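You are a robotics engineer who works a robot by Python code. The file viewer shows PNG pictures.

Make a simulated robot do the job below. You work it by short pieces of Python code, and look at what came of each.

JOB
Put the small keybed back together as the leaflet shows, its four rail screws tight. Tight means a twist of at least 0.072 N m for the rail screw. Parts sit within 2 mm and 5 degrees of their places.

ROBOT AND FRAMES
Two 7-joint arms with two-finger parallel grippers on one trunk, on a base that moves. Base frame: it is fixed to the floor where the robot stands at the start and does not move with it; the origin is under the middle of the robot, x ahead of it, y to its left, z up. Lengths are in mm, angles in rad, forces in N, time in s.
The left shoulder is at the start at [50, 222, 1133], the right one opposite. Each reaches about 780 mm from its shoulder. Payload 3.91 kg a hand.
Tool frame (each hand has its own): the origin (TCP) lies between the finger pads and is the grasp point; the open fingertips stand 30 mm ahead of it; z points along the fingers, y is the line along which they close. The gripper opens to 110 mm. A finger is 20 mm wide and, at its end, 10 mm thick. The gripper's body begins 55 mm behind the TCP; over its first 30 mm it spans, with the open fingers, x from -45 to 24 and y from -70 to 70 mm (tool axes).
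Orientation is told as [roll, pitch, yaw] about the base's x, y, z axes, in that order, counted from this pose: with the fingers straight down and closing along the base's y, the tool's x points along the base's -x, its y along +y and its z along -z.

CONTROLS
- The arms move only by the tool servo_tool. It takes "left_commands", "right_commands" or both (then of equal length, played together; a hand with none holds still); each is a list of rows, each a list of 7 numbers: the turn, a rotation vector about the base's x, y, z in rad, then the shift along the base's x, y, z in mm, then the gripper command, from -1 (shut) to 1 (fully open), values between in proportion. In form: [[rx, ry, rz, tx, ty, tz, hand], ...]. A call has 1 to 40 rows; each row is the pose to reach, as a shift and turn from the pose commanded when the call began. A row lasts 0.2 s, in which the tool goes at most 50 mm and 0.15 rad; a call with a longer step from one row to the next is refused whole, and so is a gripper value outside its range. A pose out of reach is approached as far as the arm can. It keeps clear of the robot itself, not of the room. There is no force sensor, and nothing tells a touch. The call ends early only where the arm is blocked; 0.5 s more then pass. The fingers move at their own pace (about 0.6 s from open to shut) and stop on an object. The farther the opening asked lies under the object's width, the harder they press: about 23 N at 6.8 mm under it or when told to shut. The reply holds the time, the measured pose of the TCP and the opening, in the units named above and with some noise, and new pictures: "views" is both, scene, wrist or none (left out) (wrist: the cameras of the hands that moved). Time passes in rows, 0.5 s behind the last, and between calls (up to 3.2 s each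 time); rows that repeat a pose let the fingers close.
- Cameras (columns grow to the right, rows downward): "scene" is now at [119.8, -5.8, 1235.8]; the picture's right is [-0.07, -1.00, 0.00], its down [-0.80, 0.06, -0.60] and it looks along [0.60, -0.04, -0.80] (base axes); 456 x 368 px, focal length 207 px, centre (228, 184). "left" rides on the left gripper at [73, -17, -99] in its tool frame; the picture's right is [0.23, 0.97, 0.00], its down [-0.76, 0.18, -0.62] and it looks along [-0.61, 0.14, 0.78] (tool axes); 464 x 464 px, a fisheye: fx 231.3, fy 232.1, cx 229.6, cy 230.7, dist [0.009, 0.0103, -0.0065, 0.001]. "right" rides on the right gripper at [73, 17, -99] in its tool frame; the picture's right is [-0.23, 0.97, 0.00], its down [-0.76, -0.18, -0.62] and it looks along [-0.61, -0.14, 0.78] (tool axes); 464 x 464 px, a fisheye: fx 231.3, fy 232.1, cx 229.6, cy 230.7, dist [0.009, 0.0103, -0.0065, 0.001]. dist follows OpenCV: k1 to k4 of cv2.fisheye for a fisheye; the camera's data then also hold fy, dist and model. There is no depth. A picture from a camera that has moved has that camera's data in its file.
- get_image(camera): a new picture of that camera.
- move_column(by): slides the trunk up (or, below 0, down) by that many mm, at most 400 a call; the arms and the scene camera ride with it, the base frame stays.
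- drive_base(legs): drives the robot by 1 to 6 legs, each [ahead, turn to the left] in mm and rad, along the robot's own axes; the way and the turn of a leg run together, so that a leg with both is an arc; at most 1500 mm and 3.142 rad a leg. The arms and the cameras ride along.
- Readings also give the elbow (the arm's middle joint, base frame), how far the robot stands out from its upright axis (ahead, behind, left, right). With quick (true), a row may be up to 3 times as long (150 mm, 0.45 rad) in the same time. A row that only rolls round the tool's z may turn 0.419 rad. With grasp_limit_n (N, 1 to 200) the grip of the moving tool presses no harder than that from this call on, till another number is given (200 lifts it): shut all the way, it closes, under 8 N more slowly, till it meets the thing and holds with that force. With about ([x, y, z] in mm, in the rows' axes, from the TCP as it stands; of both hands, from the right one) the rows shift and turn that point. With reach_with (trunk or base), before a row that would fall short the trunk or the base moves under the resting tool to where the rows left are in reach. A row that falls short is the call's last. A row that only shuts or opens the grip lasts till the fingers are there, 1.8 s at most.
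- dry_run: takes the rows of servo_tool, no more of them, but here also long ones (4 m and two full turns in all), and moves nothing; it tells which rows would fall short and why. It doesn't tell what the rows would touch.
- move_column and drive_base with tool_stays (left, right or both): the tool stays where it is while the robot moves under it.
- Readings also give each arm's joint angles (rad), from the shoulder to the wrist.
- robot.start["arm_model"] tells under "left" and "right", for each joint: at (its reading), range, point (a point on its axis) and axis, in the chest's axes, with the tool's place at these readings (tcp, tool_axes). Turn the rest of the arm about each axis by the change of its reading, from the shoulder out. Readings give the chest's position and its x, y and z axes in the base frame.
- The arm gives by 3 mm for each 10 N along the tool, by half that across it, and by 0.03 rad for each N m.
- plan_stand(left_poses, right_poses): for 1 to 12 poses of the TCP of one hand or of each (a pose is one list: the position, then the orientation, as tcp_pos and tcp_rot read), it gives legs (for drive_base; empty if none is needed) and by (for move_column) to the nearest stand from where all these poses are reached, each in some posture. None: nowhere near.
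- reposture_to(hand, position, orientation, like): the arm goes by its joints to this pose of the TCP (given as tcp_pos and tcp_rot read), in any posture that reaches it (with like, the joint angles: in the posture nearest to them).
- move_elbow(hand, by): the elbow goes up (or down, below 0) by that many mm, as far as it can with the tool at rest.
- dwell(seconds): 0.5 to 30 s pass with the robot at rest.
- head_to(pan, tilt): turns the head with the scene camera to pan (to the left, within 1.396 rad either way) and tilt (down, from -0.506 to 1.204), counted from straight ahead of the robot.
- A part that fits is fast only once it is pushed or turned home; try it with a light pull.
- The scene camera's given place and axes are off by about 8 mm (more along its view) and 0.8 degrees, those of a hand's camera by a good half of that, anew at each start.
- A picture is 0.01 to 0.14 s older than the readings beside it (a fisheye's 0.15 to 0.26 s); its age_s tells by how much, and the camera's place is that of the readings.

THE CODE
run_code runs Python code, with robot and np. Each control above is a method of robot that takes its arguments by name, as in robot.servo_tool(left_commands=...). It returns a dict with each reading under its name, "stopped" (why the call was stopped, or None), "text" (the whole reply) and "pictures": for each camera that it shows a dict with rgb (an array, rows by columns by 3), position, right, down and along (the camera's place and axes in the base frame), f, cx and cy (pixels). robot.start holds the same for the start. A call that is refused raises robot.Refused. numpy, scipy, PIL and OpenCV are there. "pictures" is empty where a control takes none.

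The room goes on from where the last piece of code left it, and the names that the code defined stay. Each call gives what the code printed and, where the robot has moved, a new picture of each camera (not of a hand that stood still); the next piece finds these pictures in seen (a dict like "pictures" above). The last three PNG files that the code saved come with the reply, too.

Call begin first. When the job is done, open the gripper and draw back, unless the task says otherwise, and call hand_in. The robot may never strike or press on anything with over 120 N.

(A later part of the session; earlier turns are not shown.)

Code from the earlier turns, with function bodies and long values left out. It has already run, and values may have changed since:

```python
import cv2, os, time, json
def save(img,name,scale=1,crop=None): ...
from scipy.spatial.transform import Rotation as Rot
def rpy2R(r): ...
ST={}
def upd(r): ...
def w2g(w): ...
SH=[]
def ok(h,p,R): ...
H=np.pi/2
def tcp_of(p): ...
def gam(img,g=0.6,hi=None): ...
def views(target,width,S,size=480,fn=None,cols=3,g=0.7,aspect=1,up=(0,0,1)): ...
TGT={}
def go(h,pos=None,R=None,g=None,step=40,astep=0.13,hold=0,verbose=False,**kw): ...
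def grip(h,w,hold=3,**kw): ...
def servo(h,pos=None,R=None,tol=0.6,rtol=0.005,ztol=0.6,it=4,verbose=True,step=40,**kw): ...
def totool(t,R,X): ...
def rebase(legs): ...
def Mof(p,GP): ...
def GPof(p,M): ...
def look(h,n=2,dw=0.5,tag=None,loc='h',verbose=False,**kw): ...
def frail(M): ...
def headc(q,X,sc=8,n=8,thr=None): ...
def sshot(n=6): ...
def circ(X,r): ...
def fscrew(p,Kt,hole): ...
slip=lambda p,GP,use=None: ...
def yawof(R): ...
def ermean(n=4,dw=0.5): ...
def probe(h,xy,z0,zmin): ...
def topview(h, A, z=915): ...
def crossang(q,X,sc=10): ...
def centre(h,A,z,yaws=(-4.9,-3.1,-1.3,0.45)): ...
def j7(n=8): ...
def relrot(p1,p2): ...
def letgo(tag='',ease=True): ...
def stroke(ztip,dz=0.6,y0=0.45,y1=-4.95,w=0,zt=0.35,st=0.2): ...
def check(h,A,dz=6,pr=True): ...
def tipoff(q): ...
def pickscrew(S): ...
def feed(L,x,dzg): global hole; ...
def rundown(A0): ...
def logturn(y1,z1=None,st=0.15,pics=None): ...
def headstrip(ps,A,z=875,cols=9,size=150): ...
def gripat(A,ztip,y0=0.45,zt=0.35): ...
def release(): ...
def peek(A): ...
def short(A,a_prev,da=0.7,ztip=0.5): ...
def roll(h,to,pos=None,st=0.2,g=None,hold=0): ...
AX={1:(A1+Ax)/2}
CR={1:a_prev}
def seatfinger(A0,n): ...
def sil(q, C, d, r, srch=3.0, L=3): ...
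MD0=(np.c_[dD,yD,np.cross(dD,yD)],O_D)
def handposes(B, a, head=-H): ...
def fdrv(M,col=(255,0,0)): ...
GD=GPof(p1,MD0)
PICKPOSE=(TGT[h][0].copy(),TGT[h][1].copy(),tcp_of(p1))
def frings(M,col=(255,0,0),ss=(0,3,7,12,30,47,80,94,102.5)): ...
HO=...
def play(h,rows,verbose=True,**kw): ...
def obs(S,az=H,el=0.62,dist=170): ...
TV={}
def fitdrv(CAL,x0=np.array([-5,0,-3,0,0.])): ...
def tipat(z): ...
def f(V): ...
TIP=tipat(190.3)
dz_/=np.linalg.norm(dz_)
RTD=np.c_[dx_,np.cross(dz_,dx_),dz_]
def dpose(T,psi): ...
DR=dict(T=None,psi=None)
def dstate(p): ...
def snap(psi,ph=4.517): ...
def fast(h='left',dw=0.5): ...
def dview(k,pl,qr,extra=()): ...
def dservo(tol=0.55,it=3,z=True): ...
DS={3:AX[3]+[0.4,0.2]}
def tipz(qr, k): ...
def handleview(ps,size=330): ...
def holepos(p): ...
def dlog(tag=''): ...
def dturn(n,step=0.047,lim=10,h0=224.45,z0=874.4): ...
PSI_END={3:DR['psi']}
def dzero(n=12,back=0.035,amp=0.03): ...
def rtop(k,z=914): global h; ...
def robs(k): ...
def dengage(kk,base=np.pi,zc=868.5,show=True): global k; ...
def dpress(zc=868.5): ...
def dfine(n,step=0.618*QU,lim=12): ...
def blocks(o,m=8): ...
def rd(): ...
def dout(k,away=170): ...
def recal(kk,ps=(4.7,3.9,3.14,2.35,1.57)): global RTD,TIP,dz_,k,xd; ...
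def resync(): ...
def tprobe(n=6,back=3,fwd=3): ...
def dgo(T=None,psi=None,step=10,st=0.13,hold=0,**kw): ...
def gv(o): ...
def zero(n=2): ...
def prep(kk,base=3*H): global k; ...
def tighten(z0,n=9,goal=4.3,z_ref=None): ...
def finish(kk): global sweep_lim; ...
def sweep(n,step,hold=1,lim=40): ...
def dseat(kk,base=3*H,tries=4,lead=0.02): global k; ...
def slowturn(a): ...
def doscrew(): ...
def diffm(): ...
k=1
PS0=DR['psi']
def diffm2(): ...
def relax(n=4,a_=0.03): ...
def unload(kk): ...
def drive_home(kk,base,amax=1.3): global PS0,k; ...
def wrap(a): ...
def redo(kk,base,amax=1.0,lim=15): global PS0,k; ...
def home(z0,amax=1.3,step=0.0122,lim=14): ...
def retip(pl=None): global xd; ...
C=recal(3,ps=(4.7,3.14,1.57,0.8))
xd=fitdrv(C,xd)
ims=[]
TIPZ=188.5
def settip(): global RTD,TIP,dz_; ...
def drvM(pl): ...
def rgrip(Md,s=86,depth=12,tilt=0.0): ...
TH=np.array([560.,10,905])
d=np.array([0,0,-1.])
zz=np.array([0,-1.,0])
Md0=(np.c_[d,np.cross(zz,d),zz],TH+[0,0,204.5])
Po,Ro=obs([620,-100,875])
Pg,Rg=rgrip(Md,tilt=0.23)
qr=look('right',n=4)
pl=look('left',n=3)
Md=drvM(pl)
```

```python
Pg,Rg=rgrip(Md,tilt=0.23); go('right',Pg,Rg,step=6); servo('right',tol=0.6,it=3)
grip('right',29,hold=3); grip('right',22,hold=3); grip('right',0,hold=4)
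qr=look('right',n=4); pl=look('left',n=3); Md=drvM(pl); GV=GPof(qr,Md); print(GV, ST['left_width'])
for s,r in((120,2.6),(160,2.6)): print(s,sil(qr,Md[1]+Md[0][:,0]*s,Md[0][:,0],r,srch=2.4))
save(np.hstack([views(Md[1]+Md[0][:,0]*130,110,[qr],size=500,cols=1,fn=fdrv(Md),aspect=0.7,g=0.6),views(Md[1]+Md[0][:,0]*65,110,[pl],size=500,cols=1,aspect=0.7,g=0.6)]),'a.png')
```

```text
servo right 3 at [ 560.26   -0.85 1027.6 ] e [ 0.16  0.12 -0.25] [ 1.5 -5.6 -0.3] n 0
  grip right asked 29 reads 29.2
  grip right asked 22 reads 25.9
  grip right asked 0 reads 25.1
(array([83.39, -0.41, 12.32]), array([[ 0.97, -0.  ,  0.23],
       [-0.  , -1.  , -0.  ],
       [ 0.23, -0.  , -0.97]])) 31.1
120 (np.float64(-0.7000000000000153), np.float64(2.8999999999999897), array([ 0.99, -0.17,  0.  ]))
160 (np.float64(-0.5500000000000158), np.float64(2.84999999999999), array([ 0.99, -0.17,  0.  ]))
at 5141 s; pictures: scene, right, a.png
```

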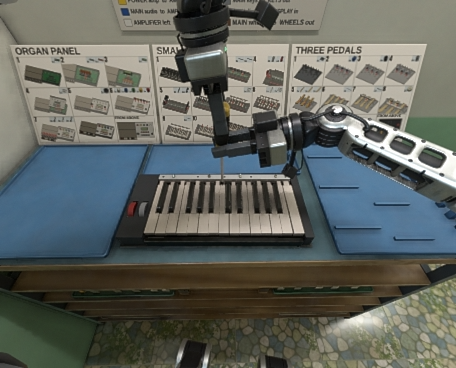

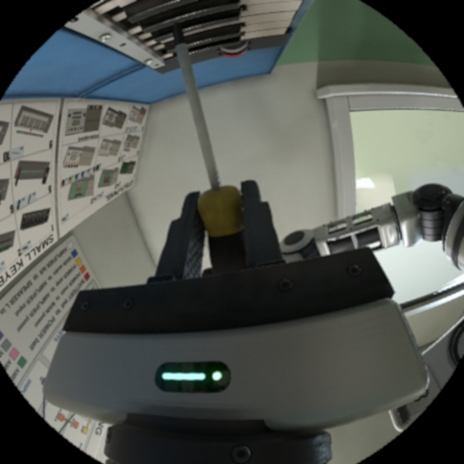

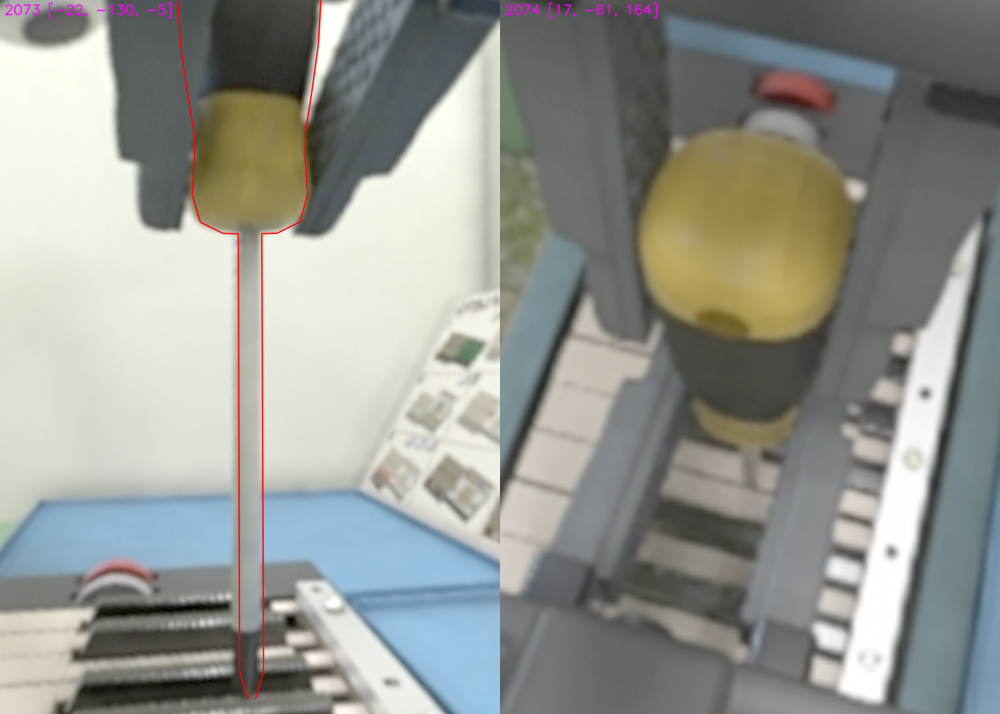

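```python
grip('left',30,hold=3); grip('left',34,hold=3); grip('left',42,hold=3)
qr2=look('right',n=4); Md=Mof(qr2,GV); print(Md[1],[sil(qr2,Md[1]+Md[0][:,0]*s,Md[0][:,0],2.6,srch=2.4)[0] for s in(120,160)],ST['right_width'])
d=Md[0][:,0]; zz=Md[0][:,2]; Rl=np.c_[zz,np.cross(d,zz),d]@Rot.from_rotvec([0,-0.035,0]).as_matrix(); Pl=Md[1]+d*28-Rl[:,2]*13
h='left'; go('left',Pl,Rl,step=3,astep=0.03); servo('left',tol=0.6,it=3); pl0=look('left',n=3)
grip('left',33,hold=3); grip('left',28,hold=3); grip('left',0,hold=4); pl=look('left',n=3); qr=look('right',n=3)
Md=Mof(qr,GV); t,R=tcp_of(pl); print('butt',totool(t,R,Md[1]),'tip',totool(t,R,Md[1]+Md[0][:,0]*204.5))
save(handleview([pl0,pl],450),'a.png')
```

```text
grip left asked 30 reads 31.9
  grip left asked 34 reads 34.1
  grip left asked 42 reads 41.7
[ 560.3    10.91 1110.79] [np.float64(-0.6000000000000156), np.float64(-0.500000000000016)] 25.1
  servo left 1 at [ 560.02   11.04 1095.72] e [-0.35  0.53 -0.06] [ 2.4 -1.4  2. ] n 0
  grip left asked 33 reads 33.1
  grip left asked 28 reads 31.8
  grip left asked 0 reads 31.0
butt [ -0.12  -0.37 -15.32] tip [  7.52  -0.17 189.03]
at 5152 s; pictures: scene, left, a.png
```

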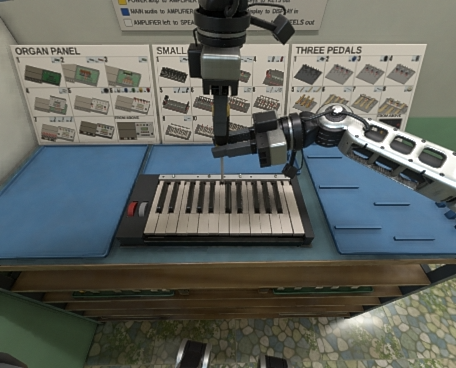

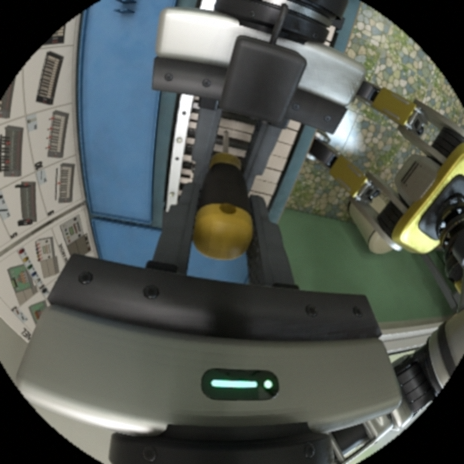

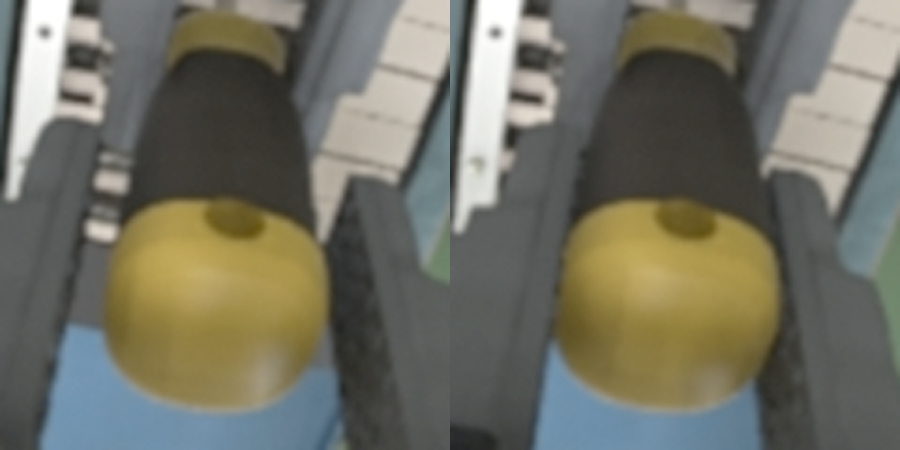

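```python
Bt=totool(t,R,Md[1]); Tt=totool(t,R,Md[1]+Md[0][:,0]*204.5); at=lambda z:(Bt+(Tt-Bt)*(z-Bt[2])/(Tt[2]-Bt[2]))[:2]
xd=np.r_[at(180),at(100),0]; TIPZ=Tt[2]; settip()
grip('right',24,hold=3); grip('right',29,hold=3); grip('right',44,hold=3)
h='right'; go('right',Pg-Rg[:,2]*60,Rg,step=12); go('right',Pg-Rg[:,2]*130,Rg); go('right',[550,-170,1020],Ro,g=w2g(12)); h='left'
P_,R_=obs([*AX[3],875]); go('right',P_+[0,-20,40],R_); go('right',P_+[0,0,5],R_,step=12)
pl=look('left',n=2); DR['psi']=H; DR['T']=dstate(pl)[0]; print(DR); resync()
DS[3]=AX[3]+[0.2,0.2]; dgo([*DR['T'][:2],915]); C=recal(3,ps=(4.7,3.14,1.57,0.8))
ims=[]
for yy,pl_,qr_ in C: ims.append(views(dstate(pl_)[0]+[0,0,40],50,[qr_],size=300,cols=1,fn=fdrv(drvM(pl_)),aspect=0.45))
save(np.hstack(ims),'a.png')
```

```text
grip right asked 24 reads 26.1
  grip right asked 29 reads 28.8
  grip right asked 44 reads 44.0
{'T': array([561.2 ,  11.41, 906.21]), 'psi': 1.5707963267948966}
[7.07 1.11 4.47 0.57 0.12] 0.22 24
[7.4  1.24 4.46 0.58 0.03] 0.16 24
[ 7.54  1.29  4.52  0.6  -0.02] 0.14 24
TIP [  7.93   1.37 190.3 ] dir [ 38.   9. 999.]
at 5178 s; pictures: scene, right, left, a.png
```

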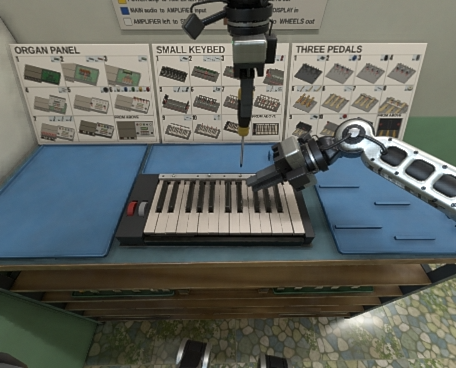

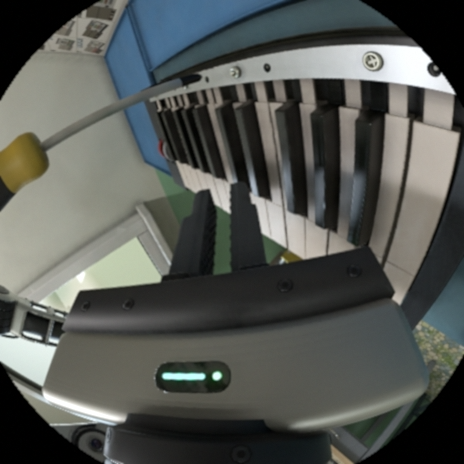

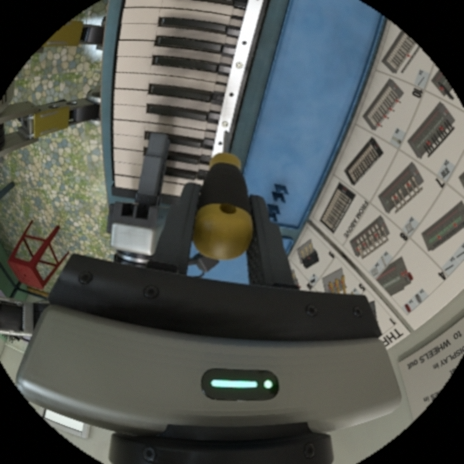

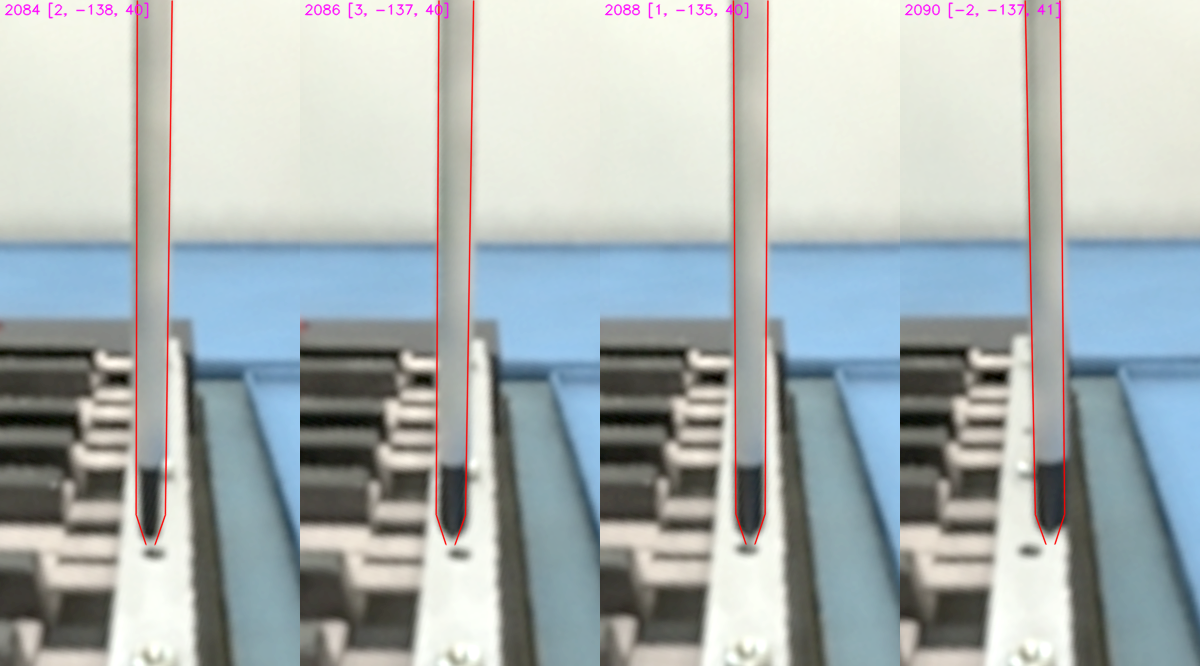

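```python
TIPZ=190.3; settip()
def redo2(kk,base,amax=1.0,lim=14):
    global k,PS0
    k=kk; DS[kk]=AX[kk]+[0.2,0.2]
    dgo([*DR['T'][:2],max(DR['T'][2],900)]); dgo(psi=base+CR[kk]-0.02); dgo([*DS[kk],900],step=30); dgo([*DS[kk],886],step=5); resync(); dservo(); z=zero(1)
    pl,qr=dseat(kk,base=base,lead=0.02); dgo([*DS[k],868],step=1); pl,qr=dlog(); im=dview(k,pl,qr); PS0=DR['psi']
    if dstate(pl)[0][2]>872.4: save(im,'a.png'); raise RuntimeError('high')
    r=home(z[0],amax,lim=lim); pl,qr=dlog(); save(np.vstack([im,dview(k,pl,qr)]),'a.png')
    if r: unload(kk)
    return r,z
okk,z=redo2(3,3*H,amax=0.9)
```

```text
tip [622.04 -35.28 886.04] err [-0.26  0.02  0.04] [-2.8  0.4 -4.6]
psi 4.001->4.066 give -0.08 / -0.10 [-1  0  3  0  1 -4 -1  2 -3  3 -2  0  1] tilt [0.  0.4] tip [621.6 -34.7 885.9] w 31.00
psi 4.060->3.996 give 0.97 / 1.99 [ 0  5  0 -2  3 -1  4  2 -1  4  0 -3  2] tilt [-0.4  1.3] tip [621.7 -35.3 886.2] w 31.00
FREE cw 1.48 ccw -0.09
  tip [622.7  -35.42 885.49] err [ 0.4  -0.12 -0.51] [-0.3  0.7  1.9]
  tip [622.48 -34.94 877.24] err [ 0.18  0.36 -0.76] [-1.   2.2  2.6]
try 0 psi 3.996 zc 872.0 [622.4 -34.8 871.2] lag -0.8 seen 875.1 [-1.4  3.4  2.6] 31.0 hole 3.00 mid 223.35
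 psi 3.996 zc 868.0 [623.2 -34.3 870.5] lag 2.5 seen 874.4 [0.  2.5 1.6] 31.0 hole 2.78 mid 223.29
  give 17.9, after 2 s 16.3
[ 4  0  1  1  2  5  2  4  7 10 10  8  5 12  4  7  8 12 11 12  7 11 13 18]
HOME at psi 3.703 after 0.29
 psi 3.703 zc 868.0 [623.3 -34.6 870.6] lag 2.6 seen 874.3 [ 5.3 -0.6 15.6] 31.0 hole 2.42 mid 223.42
unloaded [1.9 1.6 4.9]
at 5224 s; pictures: scene, left, a.png
```

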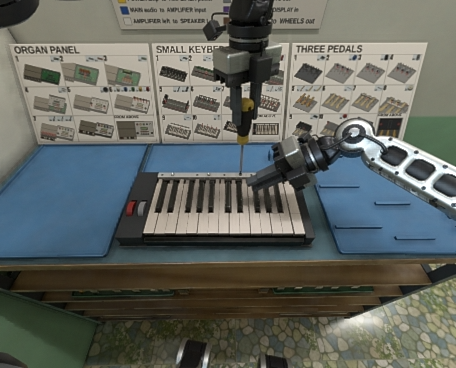

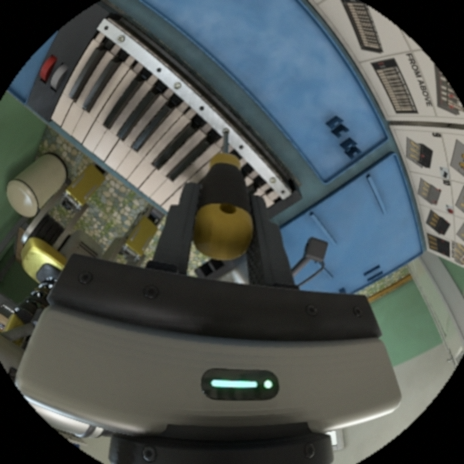

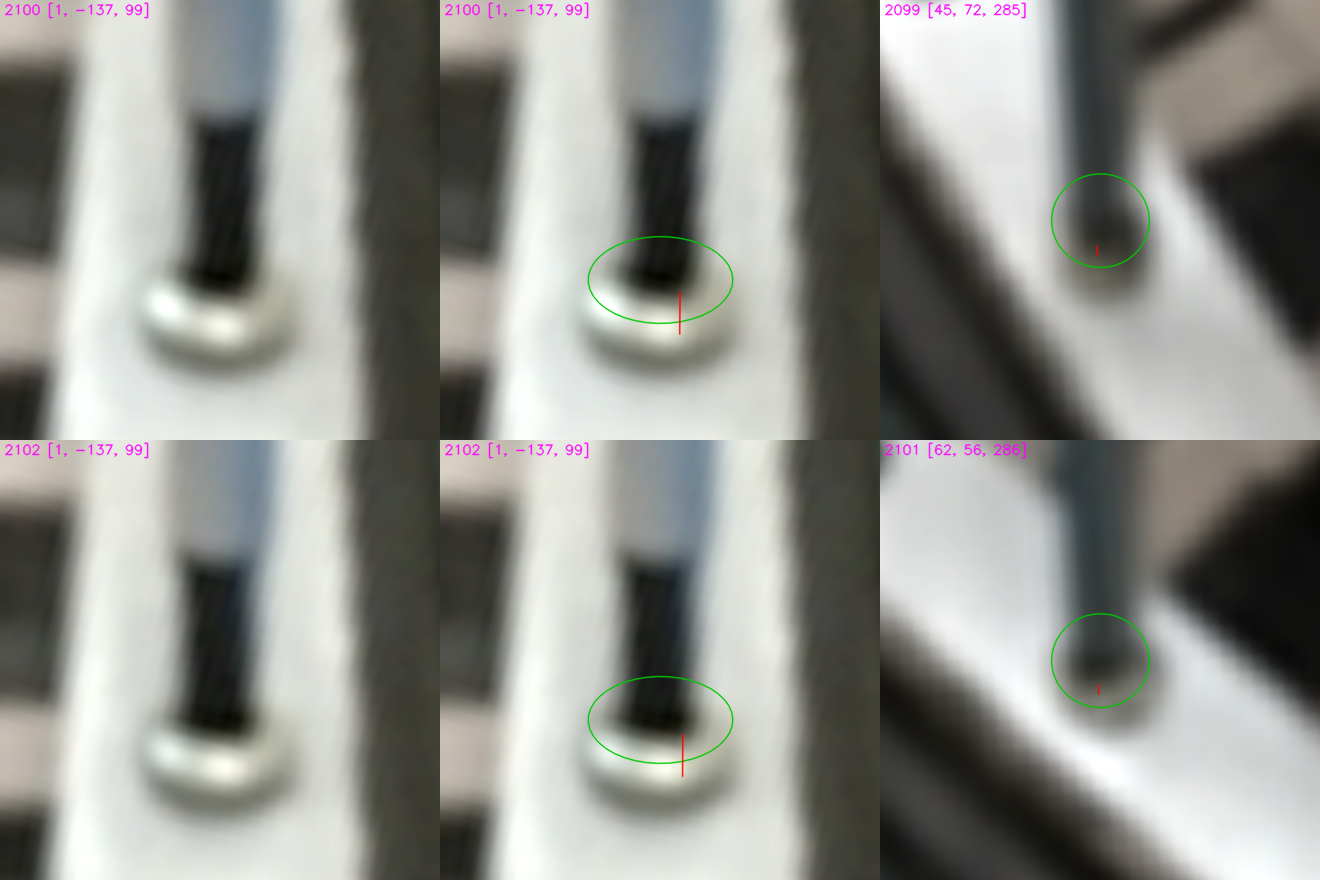

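```python
dgo([*DR['T'][:2],915],step=8); robs(4); okk,z=redo2(4,np.pi,amax=1.2)
```

```text
tip [ 621.73 -131.11  885.04] err [-0.57  0.59 -0.96] [ 2.  -0.9 -0. ]
psi 3.481->3.545 give -1.94 / -1.87 [-7 -2 -1 -4 -1  2 -4  1 -5  0  2 -5 -2] tilt [1.2 1. ] tip [ 621.9 -131.6  885. ] w 31.00
psi 3.540->3.475 give 0.80 / 1.70 [ 5  2 -3  2  1 -1  2 -3  2  1  0  3  0] tilt [1.8 1.2] tip [ 621.8 -131.6  884.5] w 31.00
FREE cw 1.25 ccw -1.90
  tip [ 621.75 -132.3   886.24] err [-0.55 -0.6   0.24] [ 2.5  1.6 -0.3]
  tip [ 622.65 -131.87  877.71] err [ 0.35 -0.17 -0.29] [2.  1.3 0.4]
try 0 psi 3.475 zc 872.0 [ 623.1 -131.2  872.1] lag 0.1 seen 876.5 [ 4.3 -2.7 -1.1] 31.0 hole 2.71 mid 223.41
 psi 3.475 zc 868.0 [ 623.5 -130.9  870.1] lag 2.1 seen 874.2 [ 2.3 -4.7  1.3] 31.0 hole 2.60 mid 223.34
  give 14.1, after 2 s 7.6
  give 15.4, after 2 s 13.0
  give 19.2, after 2 s 19.0
[ 5  0  1  3  0  0  6  2  3  2  5  8 12  9 11 10 10 10  4  4  2  5  4  8  8 11  7  8  8 11  6  6  7  8  5  7 10 14  6 10  6 10  6  9 11  7 10 11  7 11  6  8 10
  8  6 12  7 13  9 11  7 12 10 11  8  7 11 12  8 11 15 19]
HOME at psi 2.597 after 0.88
 psi 2.597 zc 868.0 [ 623.1 -131.7  870.3] lag 2.3 seen 874.8 [ 2.1 -2.2 19.9] 31.0 hole 4.23 mid 223.49
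unloaded [-0.5 -1.7  4.9]
at 5317 s; pictures: scene, right, left, a.png
```

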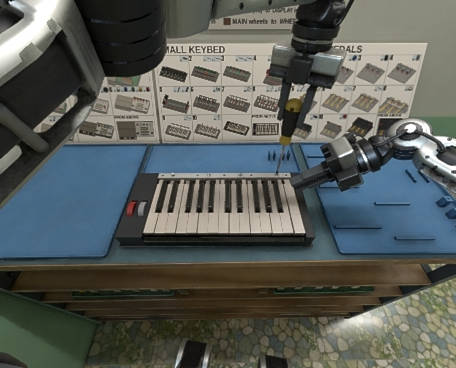

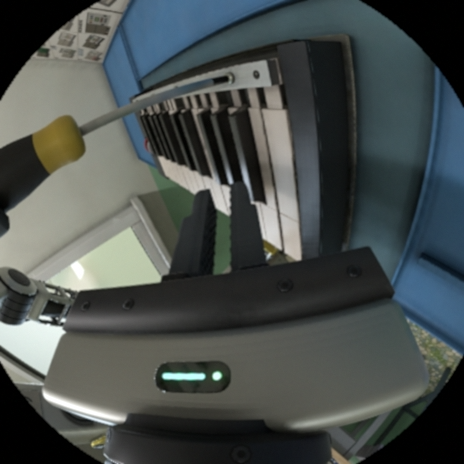

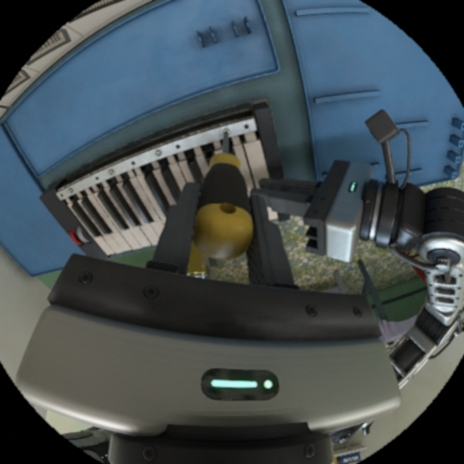

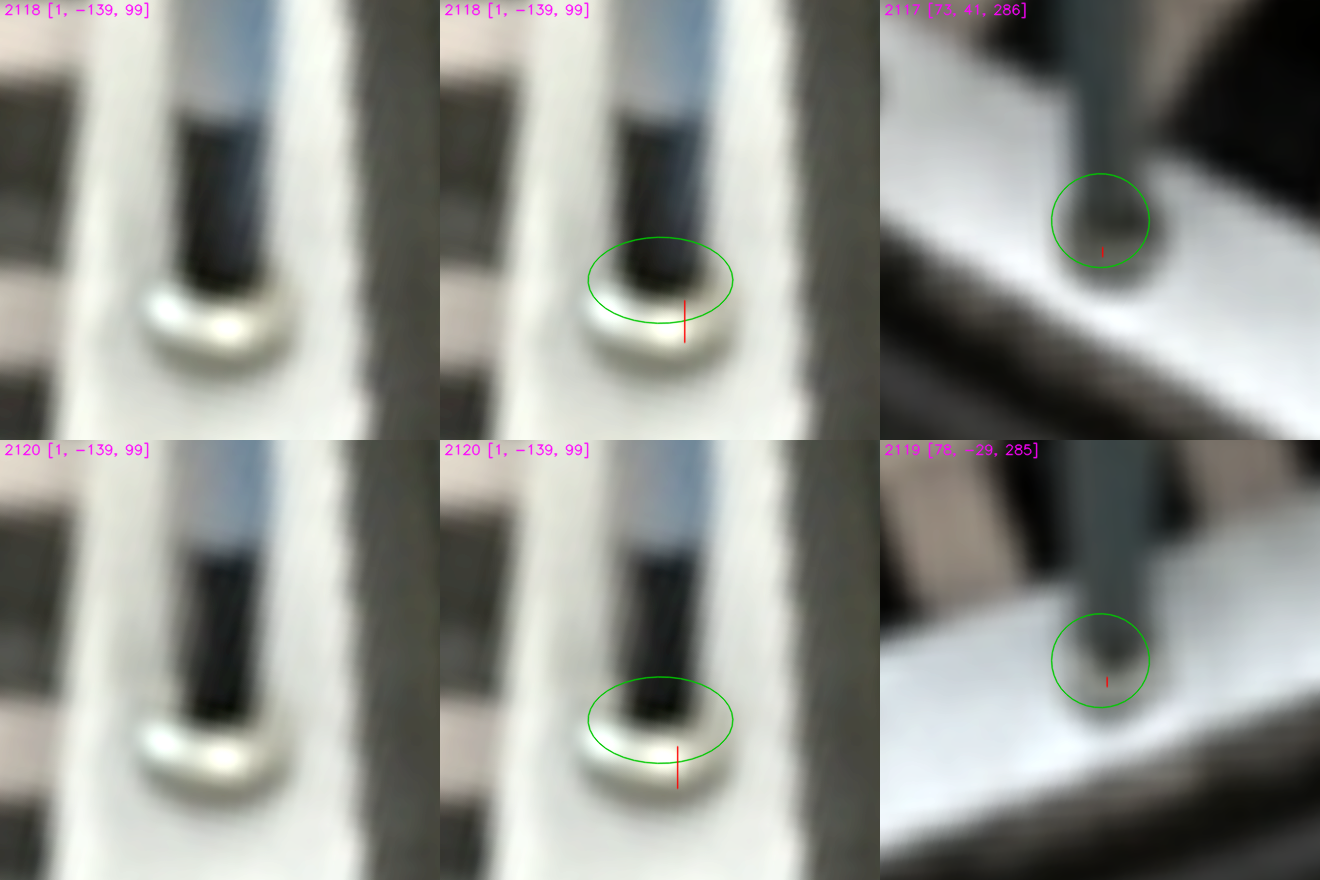

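```python
dout(4); q,c=rtop(4); TV[4].append(q); print('driver ended at',wrap(PSI_END[4])); AX[4],CR[4]=c[0],c[1]
dgo([600,330,930],step=35); h='right'
for kk in(3,2):
    qq=topview('right',AX[kk],914); cc=crossang(qq,[*AX[kk],876]); print('screw',kk,cc,'driver ended',wrap(PSI_END[kk]),'was',CR[kk],AX[kk]); TV[kk].append(qq); AX[kk]=cc[0]; CR[kk]=cc[1]; go('right',TGT['right'][0]+[0,0,12])
h='left'; dline=(AX[2]-AX[4])/np.linalg.norm(AX[2]-AX[4]); AX[1]=AX[2]+dline*96.05; print(AX)
CR[1]=wrap(PSI_END[1]+0.13)
robs(1); DS[1]=AX[1]+[0.2,0.2]; C=recal(1,ps=(4.7,3.14,1.57,0.8)); okk,z=redo2(1,3*H,amax=0.6)
```

```text
screw 4 axis [ 622. -132.] cross -0.383 q 19.0 before 0.354
driver ended at -0.5447895243457039
screw 3 (array([622. , -35.6]), np.float64(0.7064437928737519), np.float64(17.465413959441776)) driver ended 0.5612984541837092 was -0.6966978726111881 [622.1 -35.5]
screw 2 (array([622.25,  48.47]), np.float64(-0.4893613538939118), np.float64(17.95940971978828)) driver ended -0.668018032958023 was -0.5072072127912632 [621.85  48.47]
{1: array([622.38, 144.52]), 2: array([622.25,  48.47]), 3: array([622. , -35.6]), 4: array([ 622., -132.])}
[6.91 2.28 2.59 1.32 0.11] 0.31 24
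[6.23 2.31 2.2  1.34 0.06] 0.25 24
[ 4.09  2.38  2.36  1.35 -0.03] 0.15 24
TIP [  4.31   2.51 190.3 ] dir [  22.   13. 1000.]
  tip [622.53 144.91 886.7 ] err [-0.05  0.19  0.7 ] [ 4.7 -0.8  1.7]
psi 3.997->4.062 give -3.90 / -3.73 [-3  0 -5 -2 -7 -5  0 -7 -4 -2 -7 -2 -7] tilt [4.2 1.1] tip [622.6 144.9 886.6] w 31.00
psi 4.056->3.992 give -1.75 / -0.87 [-2 -6 -1 -1  3 -2 -5  0 -2 -3  0 -4  1] tilt [3.8 1.3] tip [622.1 145.2 886.6] w 31.00
FREE cw -1.31 ccw -3.82
  tip [622.14 144.83 886.44] err [-0.45  0.1   0.44] [3.3 1.8 1.9]
  tip [622.57 145.19 878.51] err [-0.01  0.47  0.51] [3.9 2.1 2.6]
try 0 psi 3.992 zc 872.0 [623.4 144.3 871.5] lag -0.5 seen 874.3 [ 5.7 -4.3  1.6] 31.0 hole 2.79 mid 223.42
 psi 3.992 zc 868.0 [624.  144.9 870.9] lag 2.9 seen 874.1 [ 5.9 -2.9  3.6] 31.0 hole 3.61 mid 223.42
  give 17.0, after 2 s 15.9
[ 0 -4  0 -2  4  3  2  9 17]
HOME at psi 3.882 after 0.11
 psi 3.882 zc 868.0 [623.4 144.8 871.1] lag 3.1 seen 874.0 [ 2.7 -1.3 14.6] 31.0 hole 3.73 mid 223.36
unloaded [ 6.9 -1.2  0.7]
at 5392 s; pictures: scene, right, left, a.png
```

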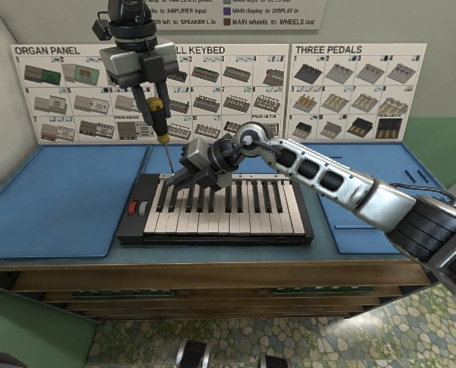

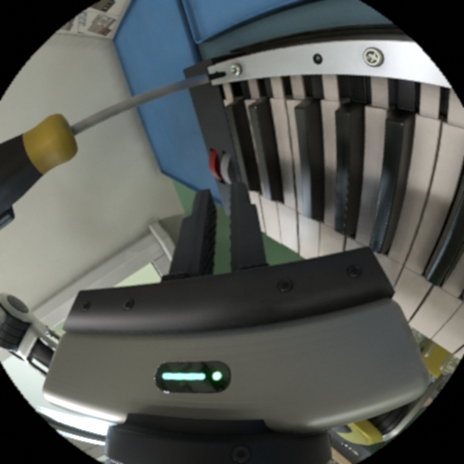

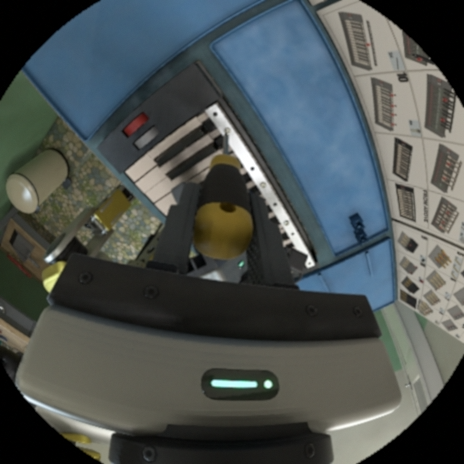

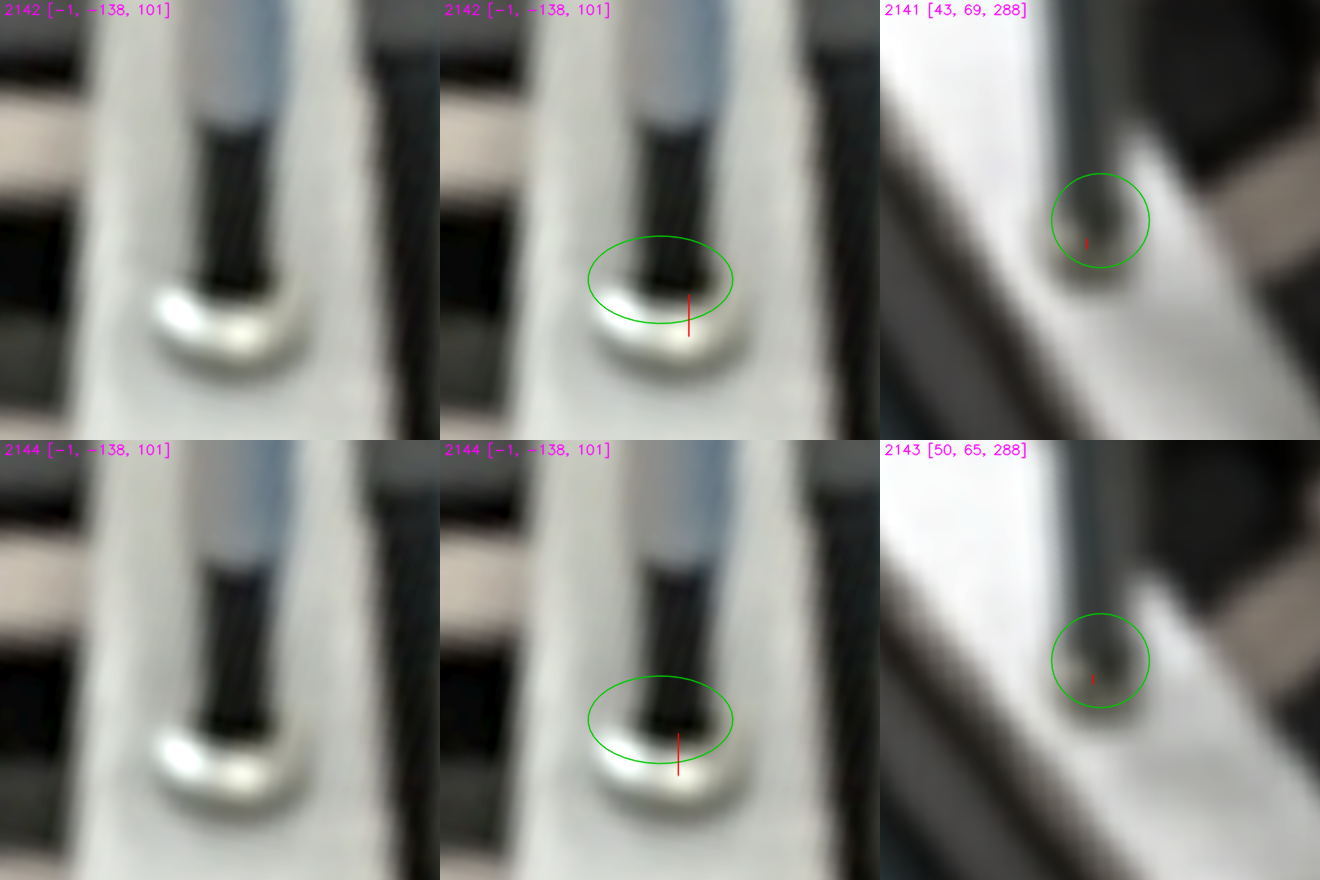

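```python
dgo([*DS[1],900],step=5); C=recal(1,ps=(4.7,3.14,1.57,0.8)); xd=fitdrv(C,xd); TIPZ=188.2; settip(); print(TIP)
dgo([*DS[1],935],step=10); dgo(psi=H); dgo([600,200,935],step=30)
h='right'; go('right',TGT['right'][0]+[0,-40,40]); go('right',[550,-170,1020],Ro,g=w2g(44))
Pg,Rg=rgrip(Md0,tilt=0.23); go('right',Pg-Rg[:,2]*130,Rg); h='left'
dgo([TH[0],TH[1]+40,935],step=30); dgo(TH,step=10)
pl=look('left',n=3,dw=0.6); Md=drvM(pl); print(Md[0].round(3),Md[1])
Pg,Rg=Md[1]+Md[0]@(GD[0]*[1,0,1]),Md[0]@GD[1]; h='right'; go('right',Pg-Rg[:,2]*35,Rg,step=15); servo('right',tol=0.7,it=3); qr=look('right',n=4); pl=look('left',n=3); Md=drvM(pl)
for s,r in((86,12.4),(95,12.7),(120,2.6),(160,2.6)): print(s,sil(qr,Md[1]+Md[0][:,0]*s,Md[0][:,0],r,srch=2.4))
save(np.hstack([views(Md[1]+Md[0][:,0]*110,130,[qr],size=500,cols=1,fn=fdrv(Md),aspect=0.6,g=0.6),views(Md[1]+Md[0][:,0]*85,150,[pl],size=500,cols=1,aspect=0.6,g=0.6,fn=frings(Md,ss=(12,94)))]),'a.png')
```

```text
[3.62 2.2  2.58 1.25 0.28] 0.13 24
[3.61 2.18 2.52 1.25 0.3 ] 0.14 24
[3.6  2.2  2.53 1.24 0.3 ] 0.14 24
TIP [  3.74   2.32 190.3 ] dir [  13.   12. 1000.]
[3.61 2.19 2.58 1.26 0.28] 0.14 24
[3.59 2.21 2.54 1.23 0.3 ] 0.13 24
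[3.58 2.2  2.55 1.23 0.3 ] 0.15 24
[  3.68   2.3  188.2 ]
[[ 0.    1.   -0.01]
 [-0.   -0.01 -1.  ]
 [-1.    0.    0.  ]] [ 559.49    9.18 1108.46]
  servo right 1 at [ 559.47  -51.39 1036.4 ] e [ 0.11 -0.25 -0.06] [4.2 3.1 4.5] n 0
86 (np.float64(-0.400000000000051), np.float64(12.099999999999959), array([ 0.99, -0.12,  0.  ]))
95 (np.float64(-0.4500000000000526), np.float64(12.849999999999953), array([ 0.99, -0.12,  0.  ]))
120 (np.float64(-0.500000000000016), np.float64(2.8999999999999897), array([ 0.99, -0.12,  0.  ]))
160 (np.float64(-0.2500000000000169), np.float64(2.9499999999999895), array([ 0.99, -0.12,  0.  ]))
at 5423 s; pictures: scene, right, left, a.png
```

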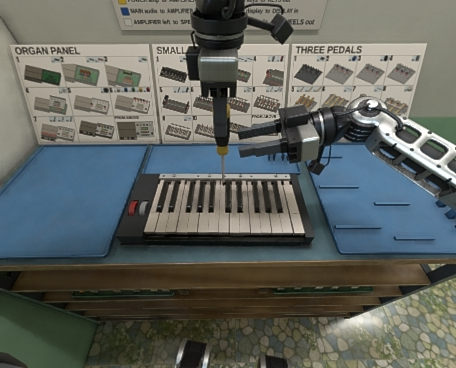

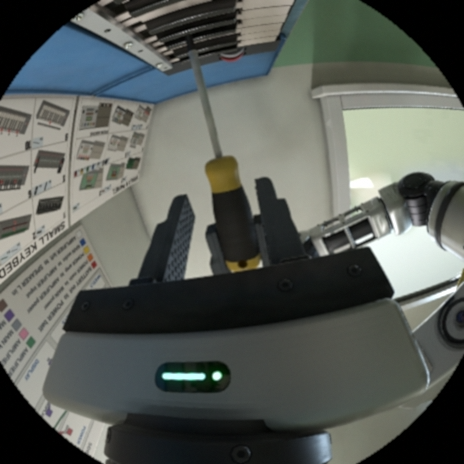

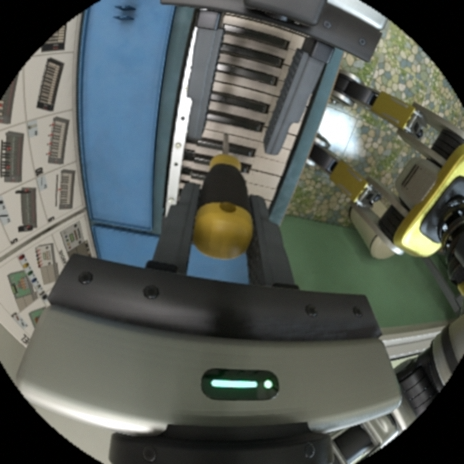

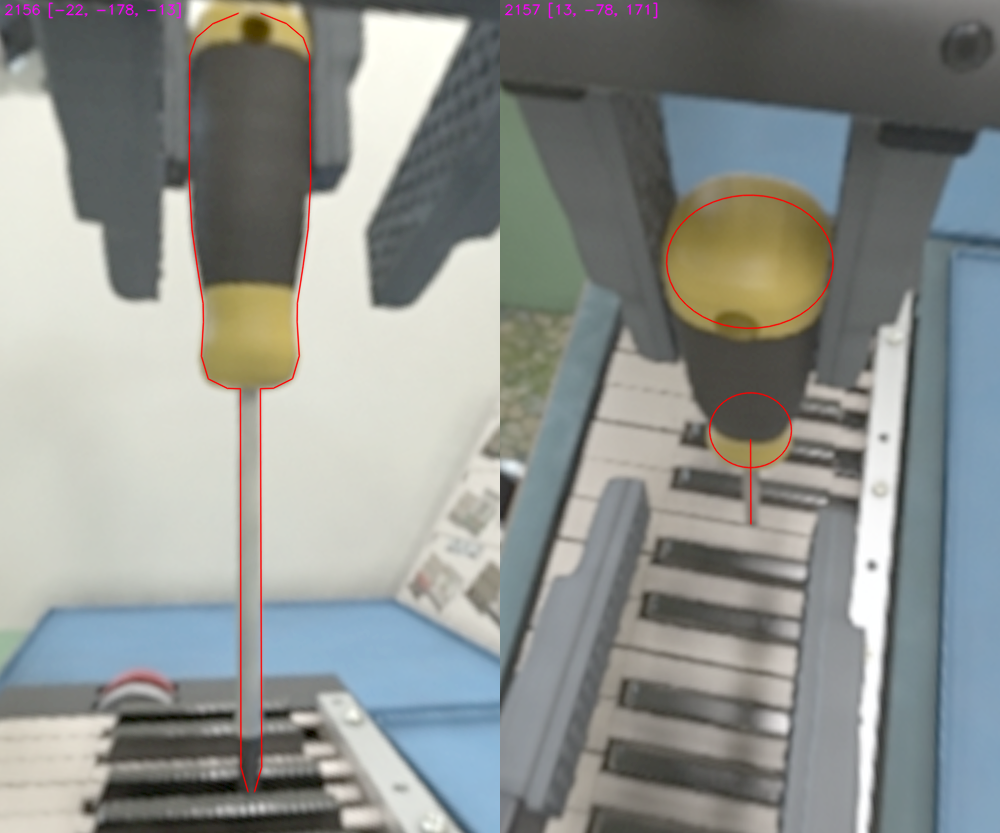

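```python
Pg,Rg=Md[1]+Md[0]@np.array([80.4,0,24.6])+[-0.3,0,0],Md[0]@GD[1]
go('right',Pg,Rg,step=6); servo('right',tol=0.6,it=3)
grip('right',29,hold=3); grip('right',22,hold=3); grip('right',0,hold=4)
qr=look('right',n=4); pl=look('left',n=3); Md=drvM(pl); GV=GPof(qr,Md); print(GV,ST['left_width'],ST['right_width'])
save(np.hstack([cv2.resize(gam(x['rgb'][10:300,130:320],0.6),None,fx=2.6,fy=2.6,interpolation=cv2.INTER_CUBIC) for x in(HO['pR0'],qr)]),'a.png')
```

```text
servo right 3 at [ 558.79  -15.24 1029.15] e [-0.36  0.23  0.97] [ 3.7  4.1 -4.9] n 0
  grip right asked 29 reads 29.2
  grip right asked 22 reads 26.2
  grip right asked 0 reads 26.0
(array([79.58,  0.28, 24.4 ]), array([[ 0.97,  0.  ,  0.23],
       [ 0.  , -1.  ,  0.  ],
       [ 0.23, -0.  , -0.97]])) 31.0 26.0
at 5433 s; pictures: scene, right, a.png
```

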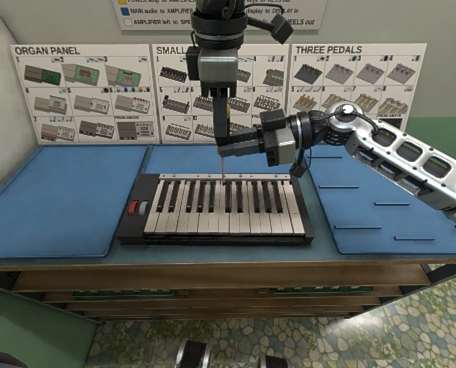

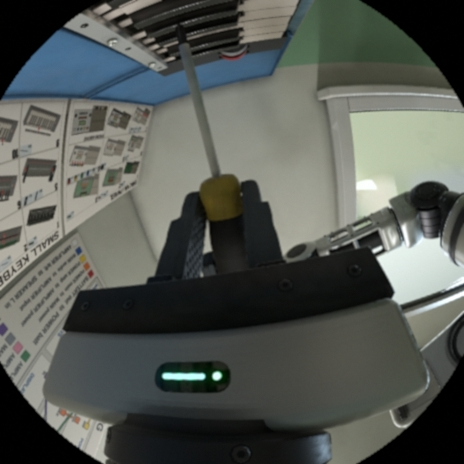

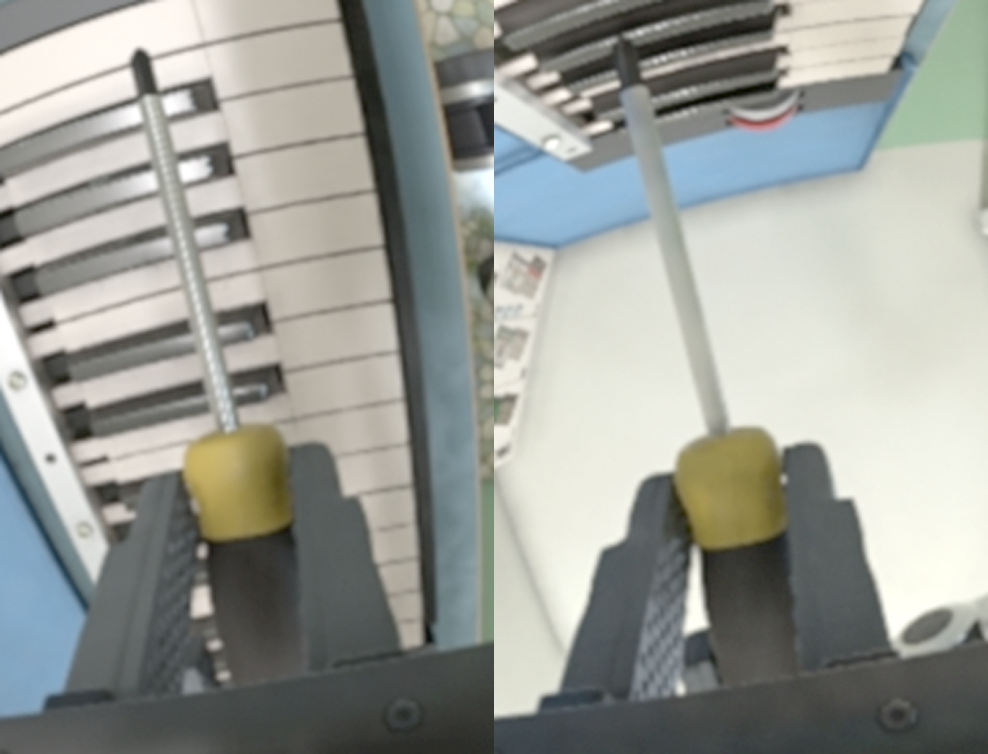

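```python
grip('left',30,hold=3); grip('left',34,hold=3); grip('left',44,hold=3)
qa=look('right',n=3)
go('left',TGT['left'][0]+[0,0,30],step=6); go('left',TGT['left'][0]+[0,10,35],step=12); print(ST['left_tcp_pos'])
go('left',[540,150,1160],[0,0,H]); go('left',[470,380,1080],[0,0,2.4])
qb=look('right',n=3)
h='right'; go('right',[550,-60,1045],step=20); go('right',[540,-120,1040],Ro,astep=0.1,step=15); go('right',[520,-260,1000],[0,0.2,-np.pi],astep=0.08,step=20)
qc=look('right',n=3); print(ST['right_width'],ST['right_joint angles'])
save(np.hstack([cv2.resize(gam(x['rgb'][10:300,130:320],0.6),None,fx=1.8,fy=1.8,interpolation=cv2.INTER_CUBIC) for x in(qr,qa,qb,qc)]),'a.png')
print(PICKPOSE,MD0)
```

```text
grip left asked 30 reads 31.9
  grip left asked 34 reads 34.5
  grip left asked 44 reads 44.6
[559.7, 19.2, 1156.9]
26.0 [1.347, 0.871, -1.241, 1.969, -1.803, 1.651, 0.899]
(array([ 684.04, -568.67,  863.6 ]), array([[ 0.98, -0.  ,  0.2 ],
       [-0.  , -1.  , -0.  ],
       [ 0.2 ,  0.  , -0.98]]), (array([ 683.77, -568.08,  864.58]), array([[ 0.98, -0.  ,  0.2 ],
       [-0.  , -1.  , -0.01],
       [ 0.2 ,  0.  , -0.98]]))) (array([[ 1.  ,  0.  ,  0.03],
       [-0.  ,  1.  , -0.  ],
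       [-0.03, -0.  ,  1.  ]]), array([ 603. , -568.3,  840.6]))
at 5450 s; pictures: scene, right, left, a.png
```

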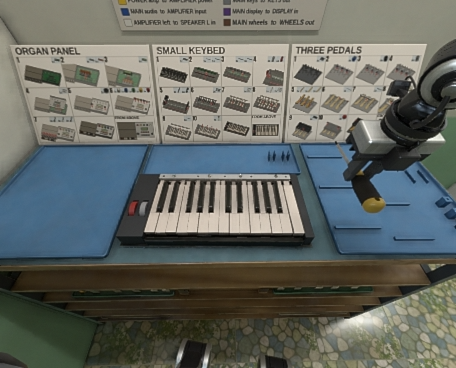

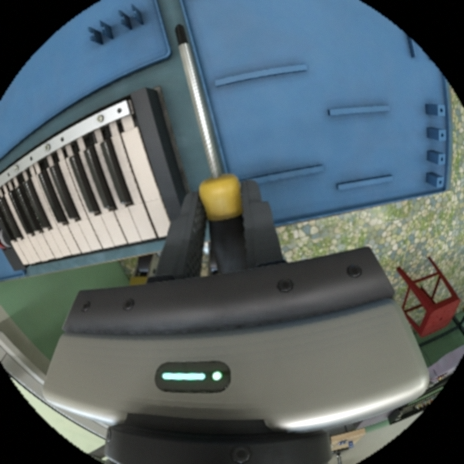

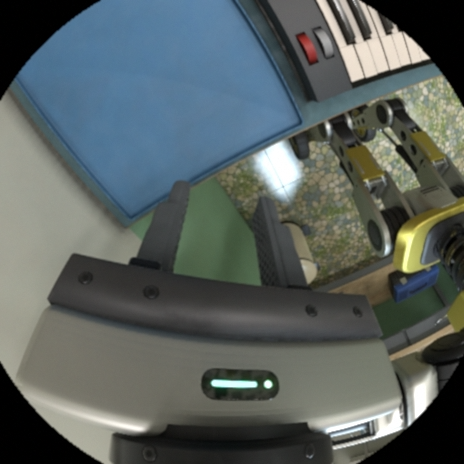

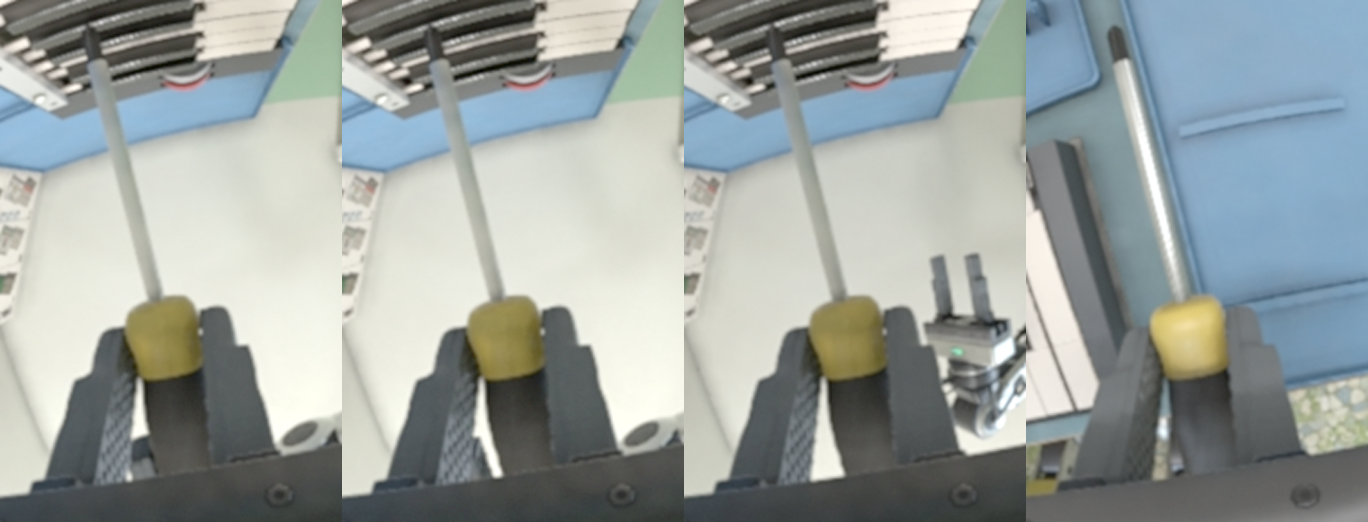

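```python
rebase([[0,0.33]]); upd(robot.head_to(pan=-0.45,tilt=0.8))
RP=rpy2R([0,0.177,-np.pi-0.005]); PP=np.array([683.3,-568.3,864.0])
print(ok('right',PP+[0,0,50],RP),ok('right',PP,RP))
go('right',[600,-330,990],RP,step=25); go('right',PP+[-20,40,90],RP,step=25); go('right',PP+[0,0,45],RP,step=15); servo('right',tol=0.7,it=3)
qr=look('right',n=4)
old=[p for p in SH[:1440] if p['name']=='right' and p['rgb'].shape[0]>1 and np.linalg.norm(np.array(p['st']['right_tcp_pos'])-PP)<110]
print([(p['id'],np.round(p['st']['right_tcp_pos']).tolist(),p['st']['right_width']) for p in old])
```

```text
None [111.0, 1.2, 0.184] [110.8, 1.4, 1171.8] [0.9831, 0.1829, 0.0] [521.0, 293.0, 579.0, 504.0]
(True, 'every row is in reach') (True, 'every row is in reach')
  servo right 3 at [ 683.13 -568.39  910.14] e [-0.17 -0.09  1.14] [ 0.5 -0.3  3.9] n 0
[(327, [660.0, -520.0, 940.0], 80.2), (383, [704.0, -514.0, 900.0], 29.6), (384, [704.0, -514.0, 901.0], 29.6), (385, [704.0, -515.0, 880.0], 29.6), (386, [704.0, -515.0, 880.0], 29.6), (387, [704.0, -515.0, 880.0], 29.6), (388, [704.0, -514.0, 879.0], 19.5), (389, [703.0, -513.0, 894.0], 19.5), (541, [601.0, -540.0, 924.0], 16.3), (542, [690.0, -541.0, 934.0], 16.3), (1425, [661.0, -546.0, 934.0], 50.3), (1426, [740.0, -548.0, 925.0], 50.3), (1427, [652.0, -559.0, 931.0], 50.3), (1428, [660.0, -600.0, 925.0], 50.3), (1429, [640.0, -544.0, 930.0], 50.3), (1430, [640.0, -590.0, 932.0], 50.3), (1431, [684.0, -567.0, 894.0], 36.2), (1432, [684.0, -569.0, 865.0], 36.5), (1433, [684.0, -569.0, 865.0], 36.5), (1434, [683.0, -568.0, 865.0], 35.7), (1435, [683.0, -568.0, 865.0], 35.7), (1436, [683.0, -566.0, 864.0], 25.9), (1437, [685.0, -566.0, 874.0], 25.9)]
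at 5464 s; pictures: scene, right, left
```

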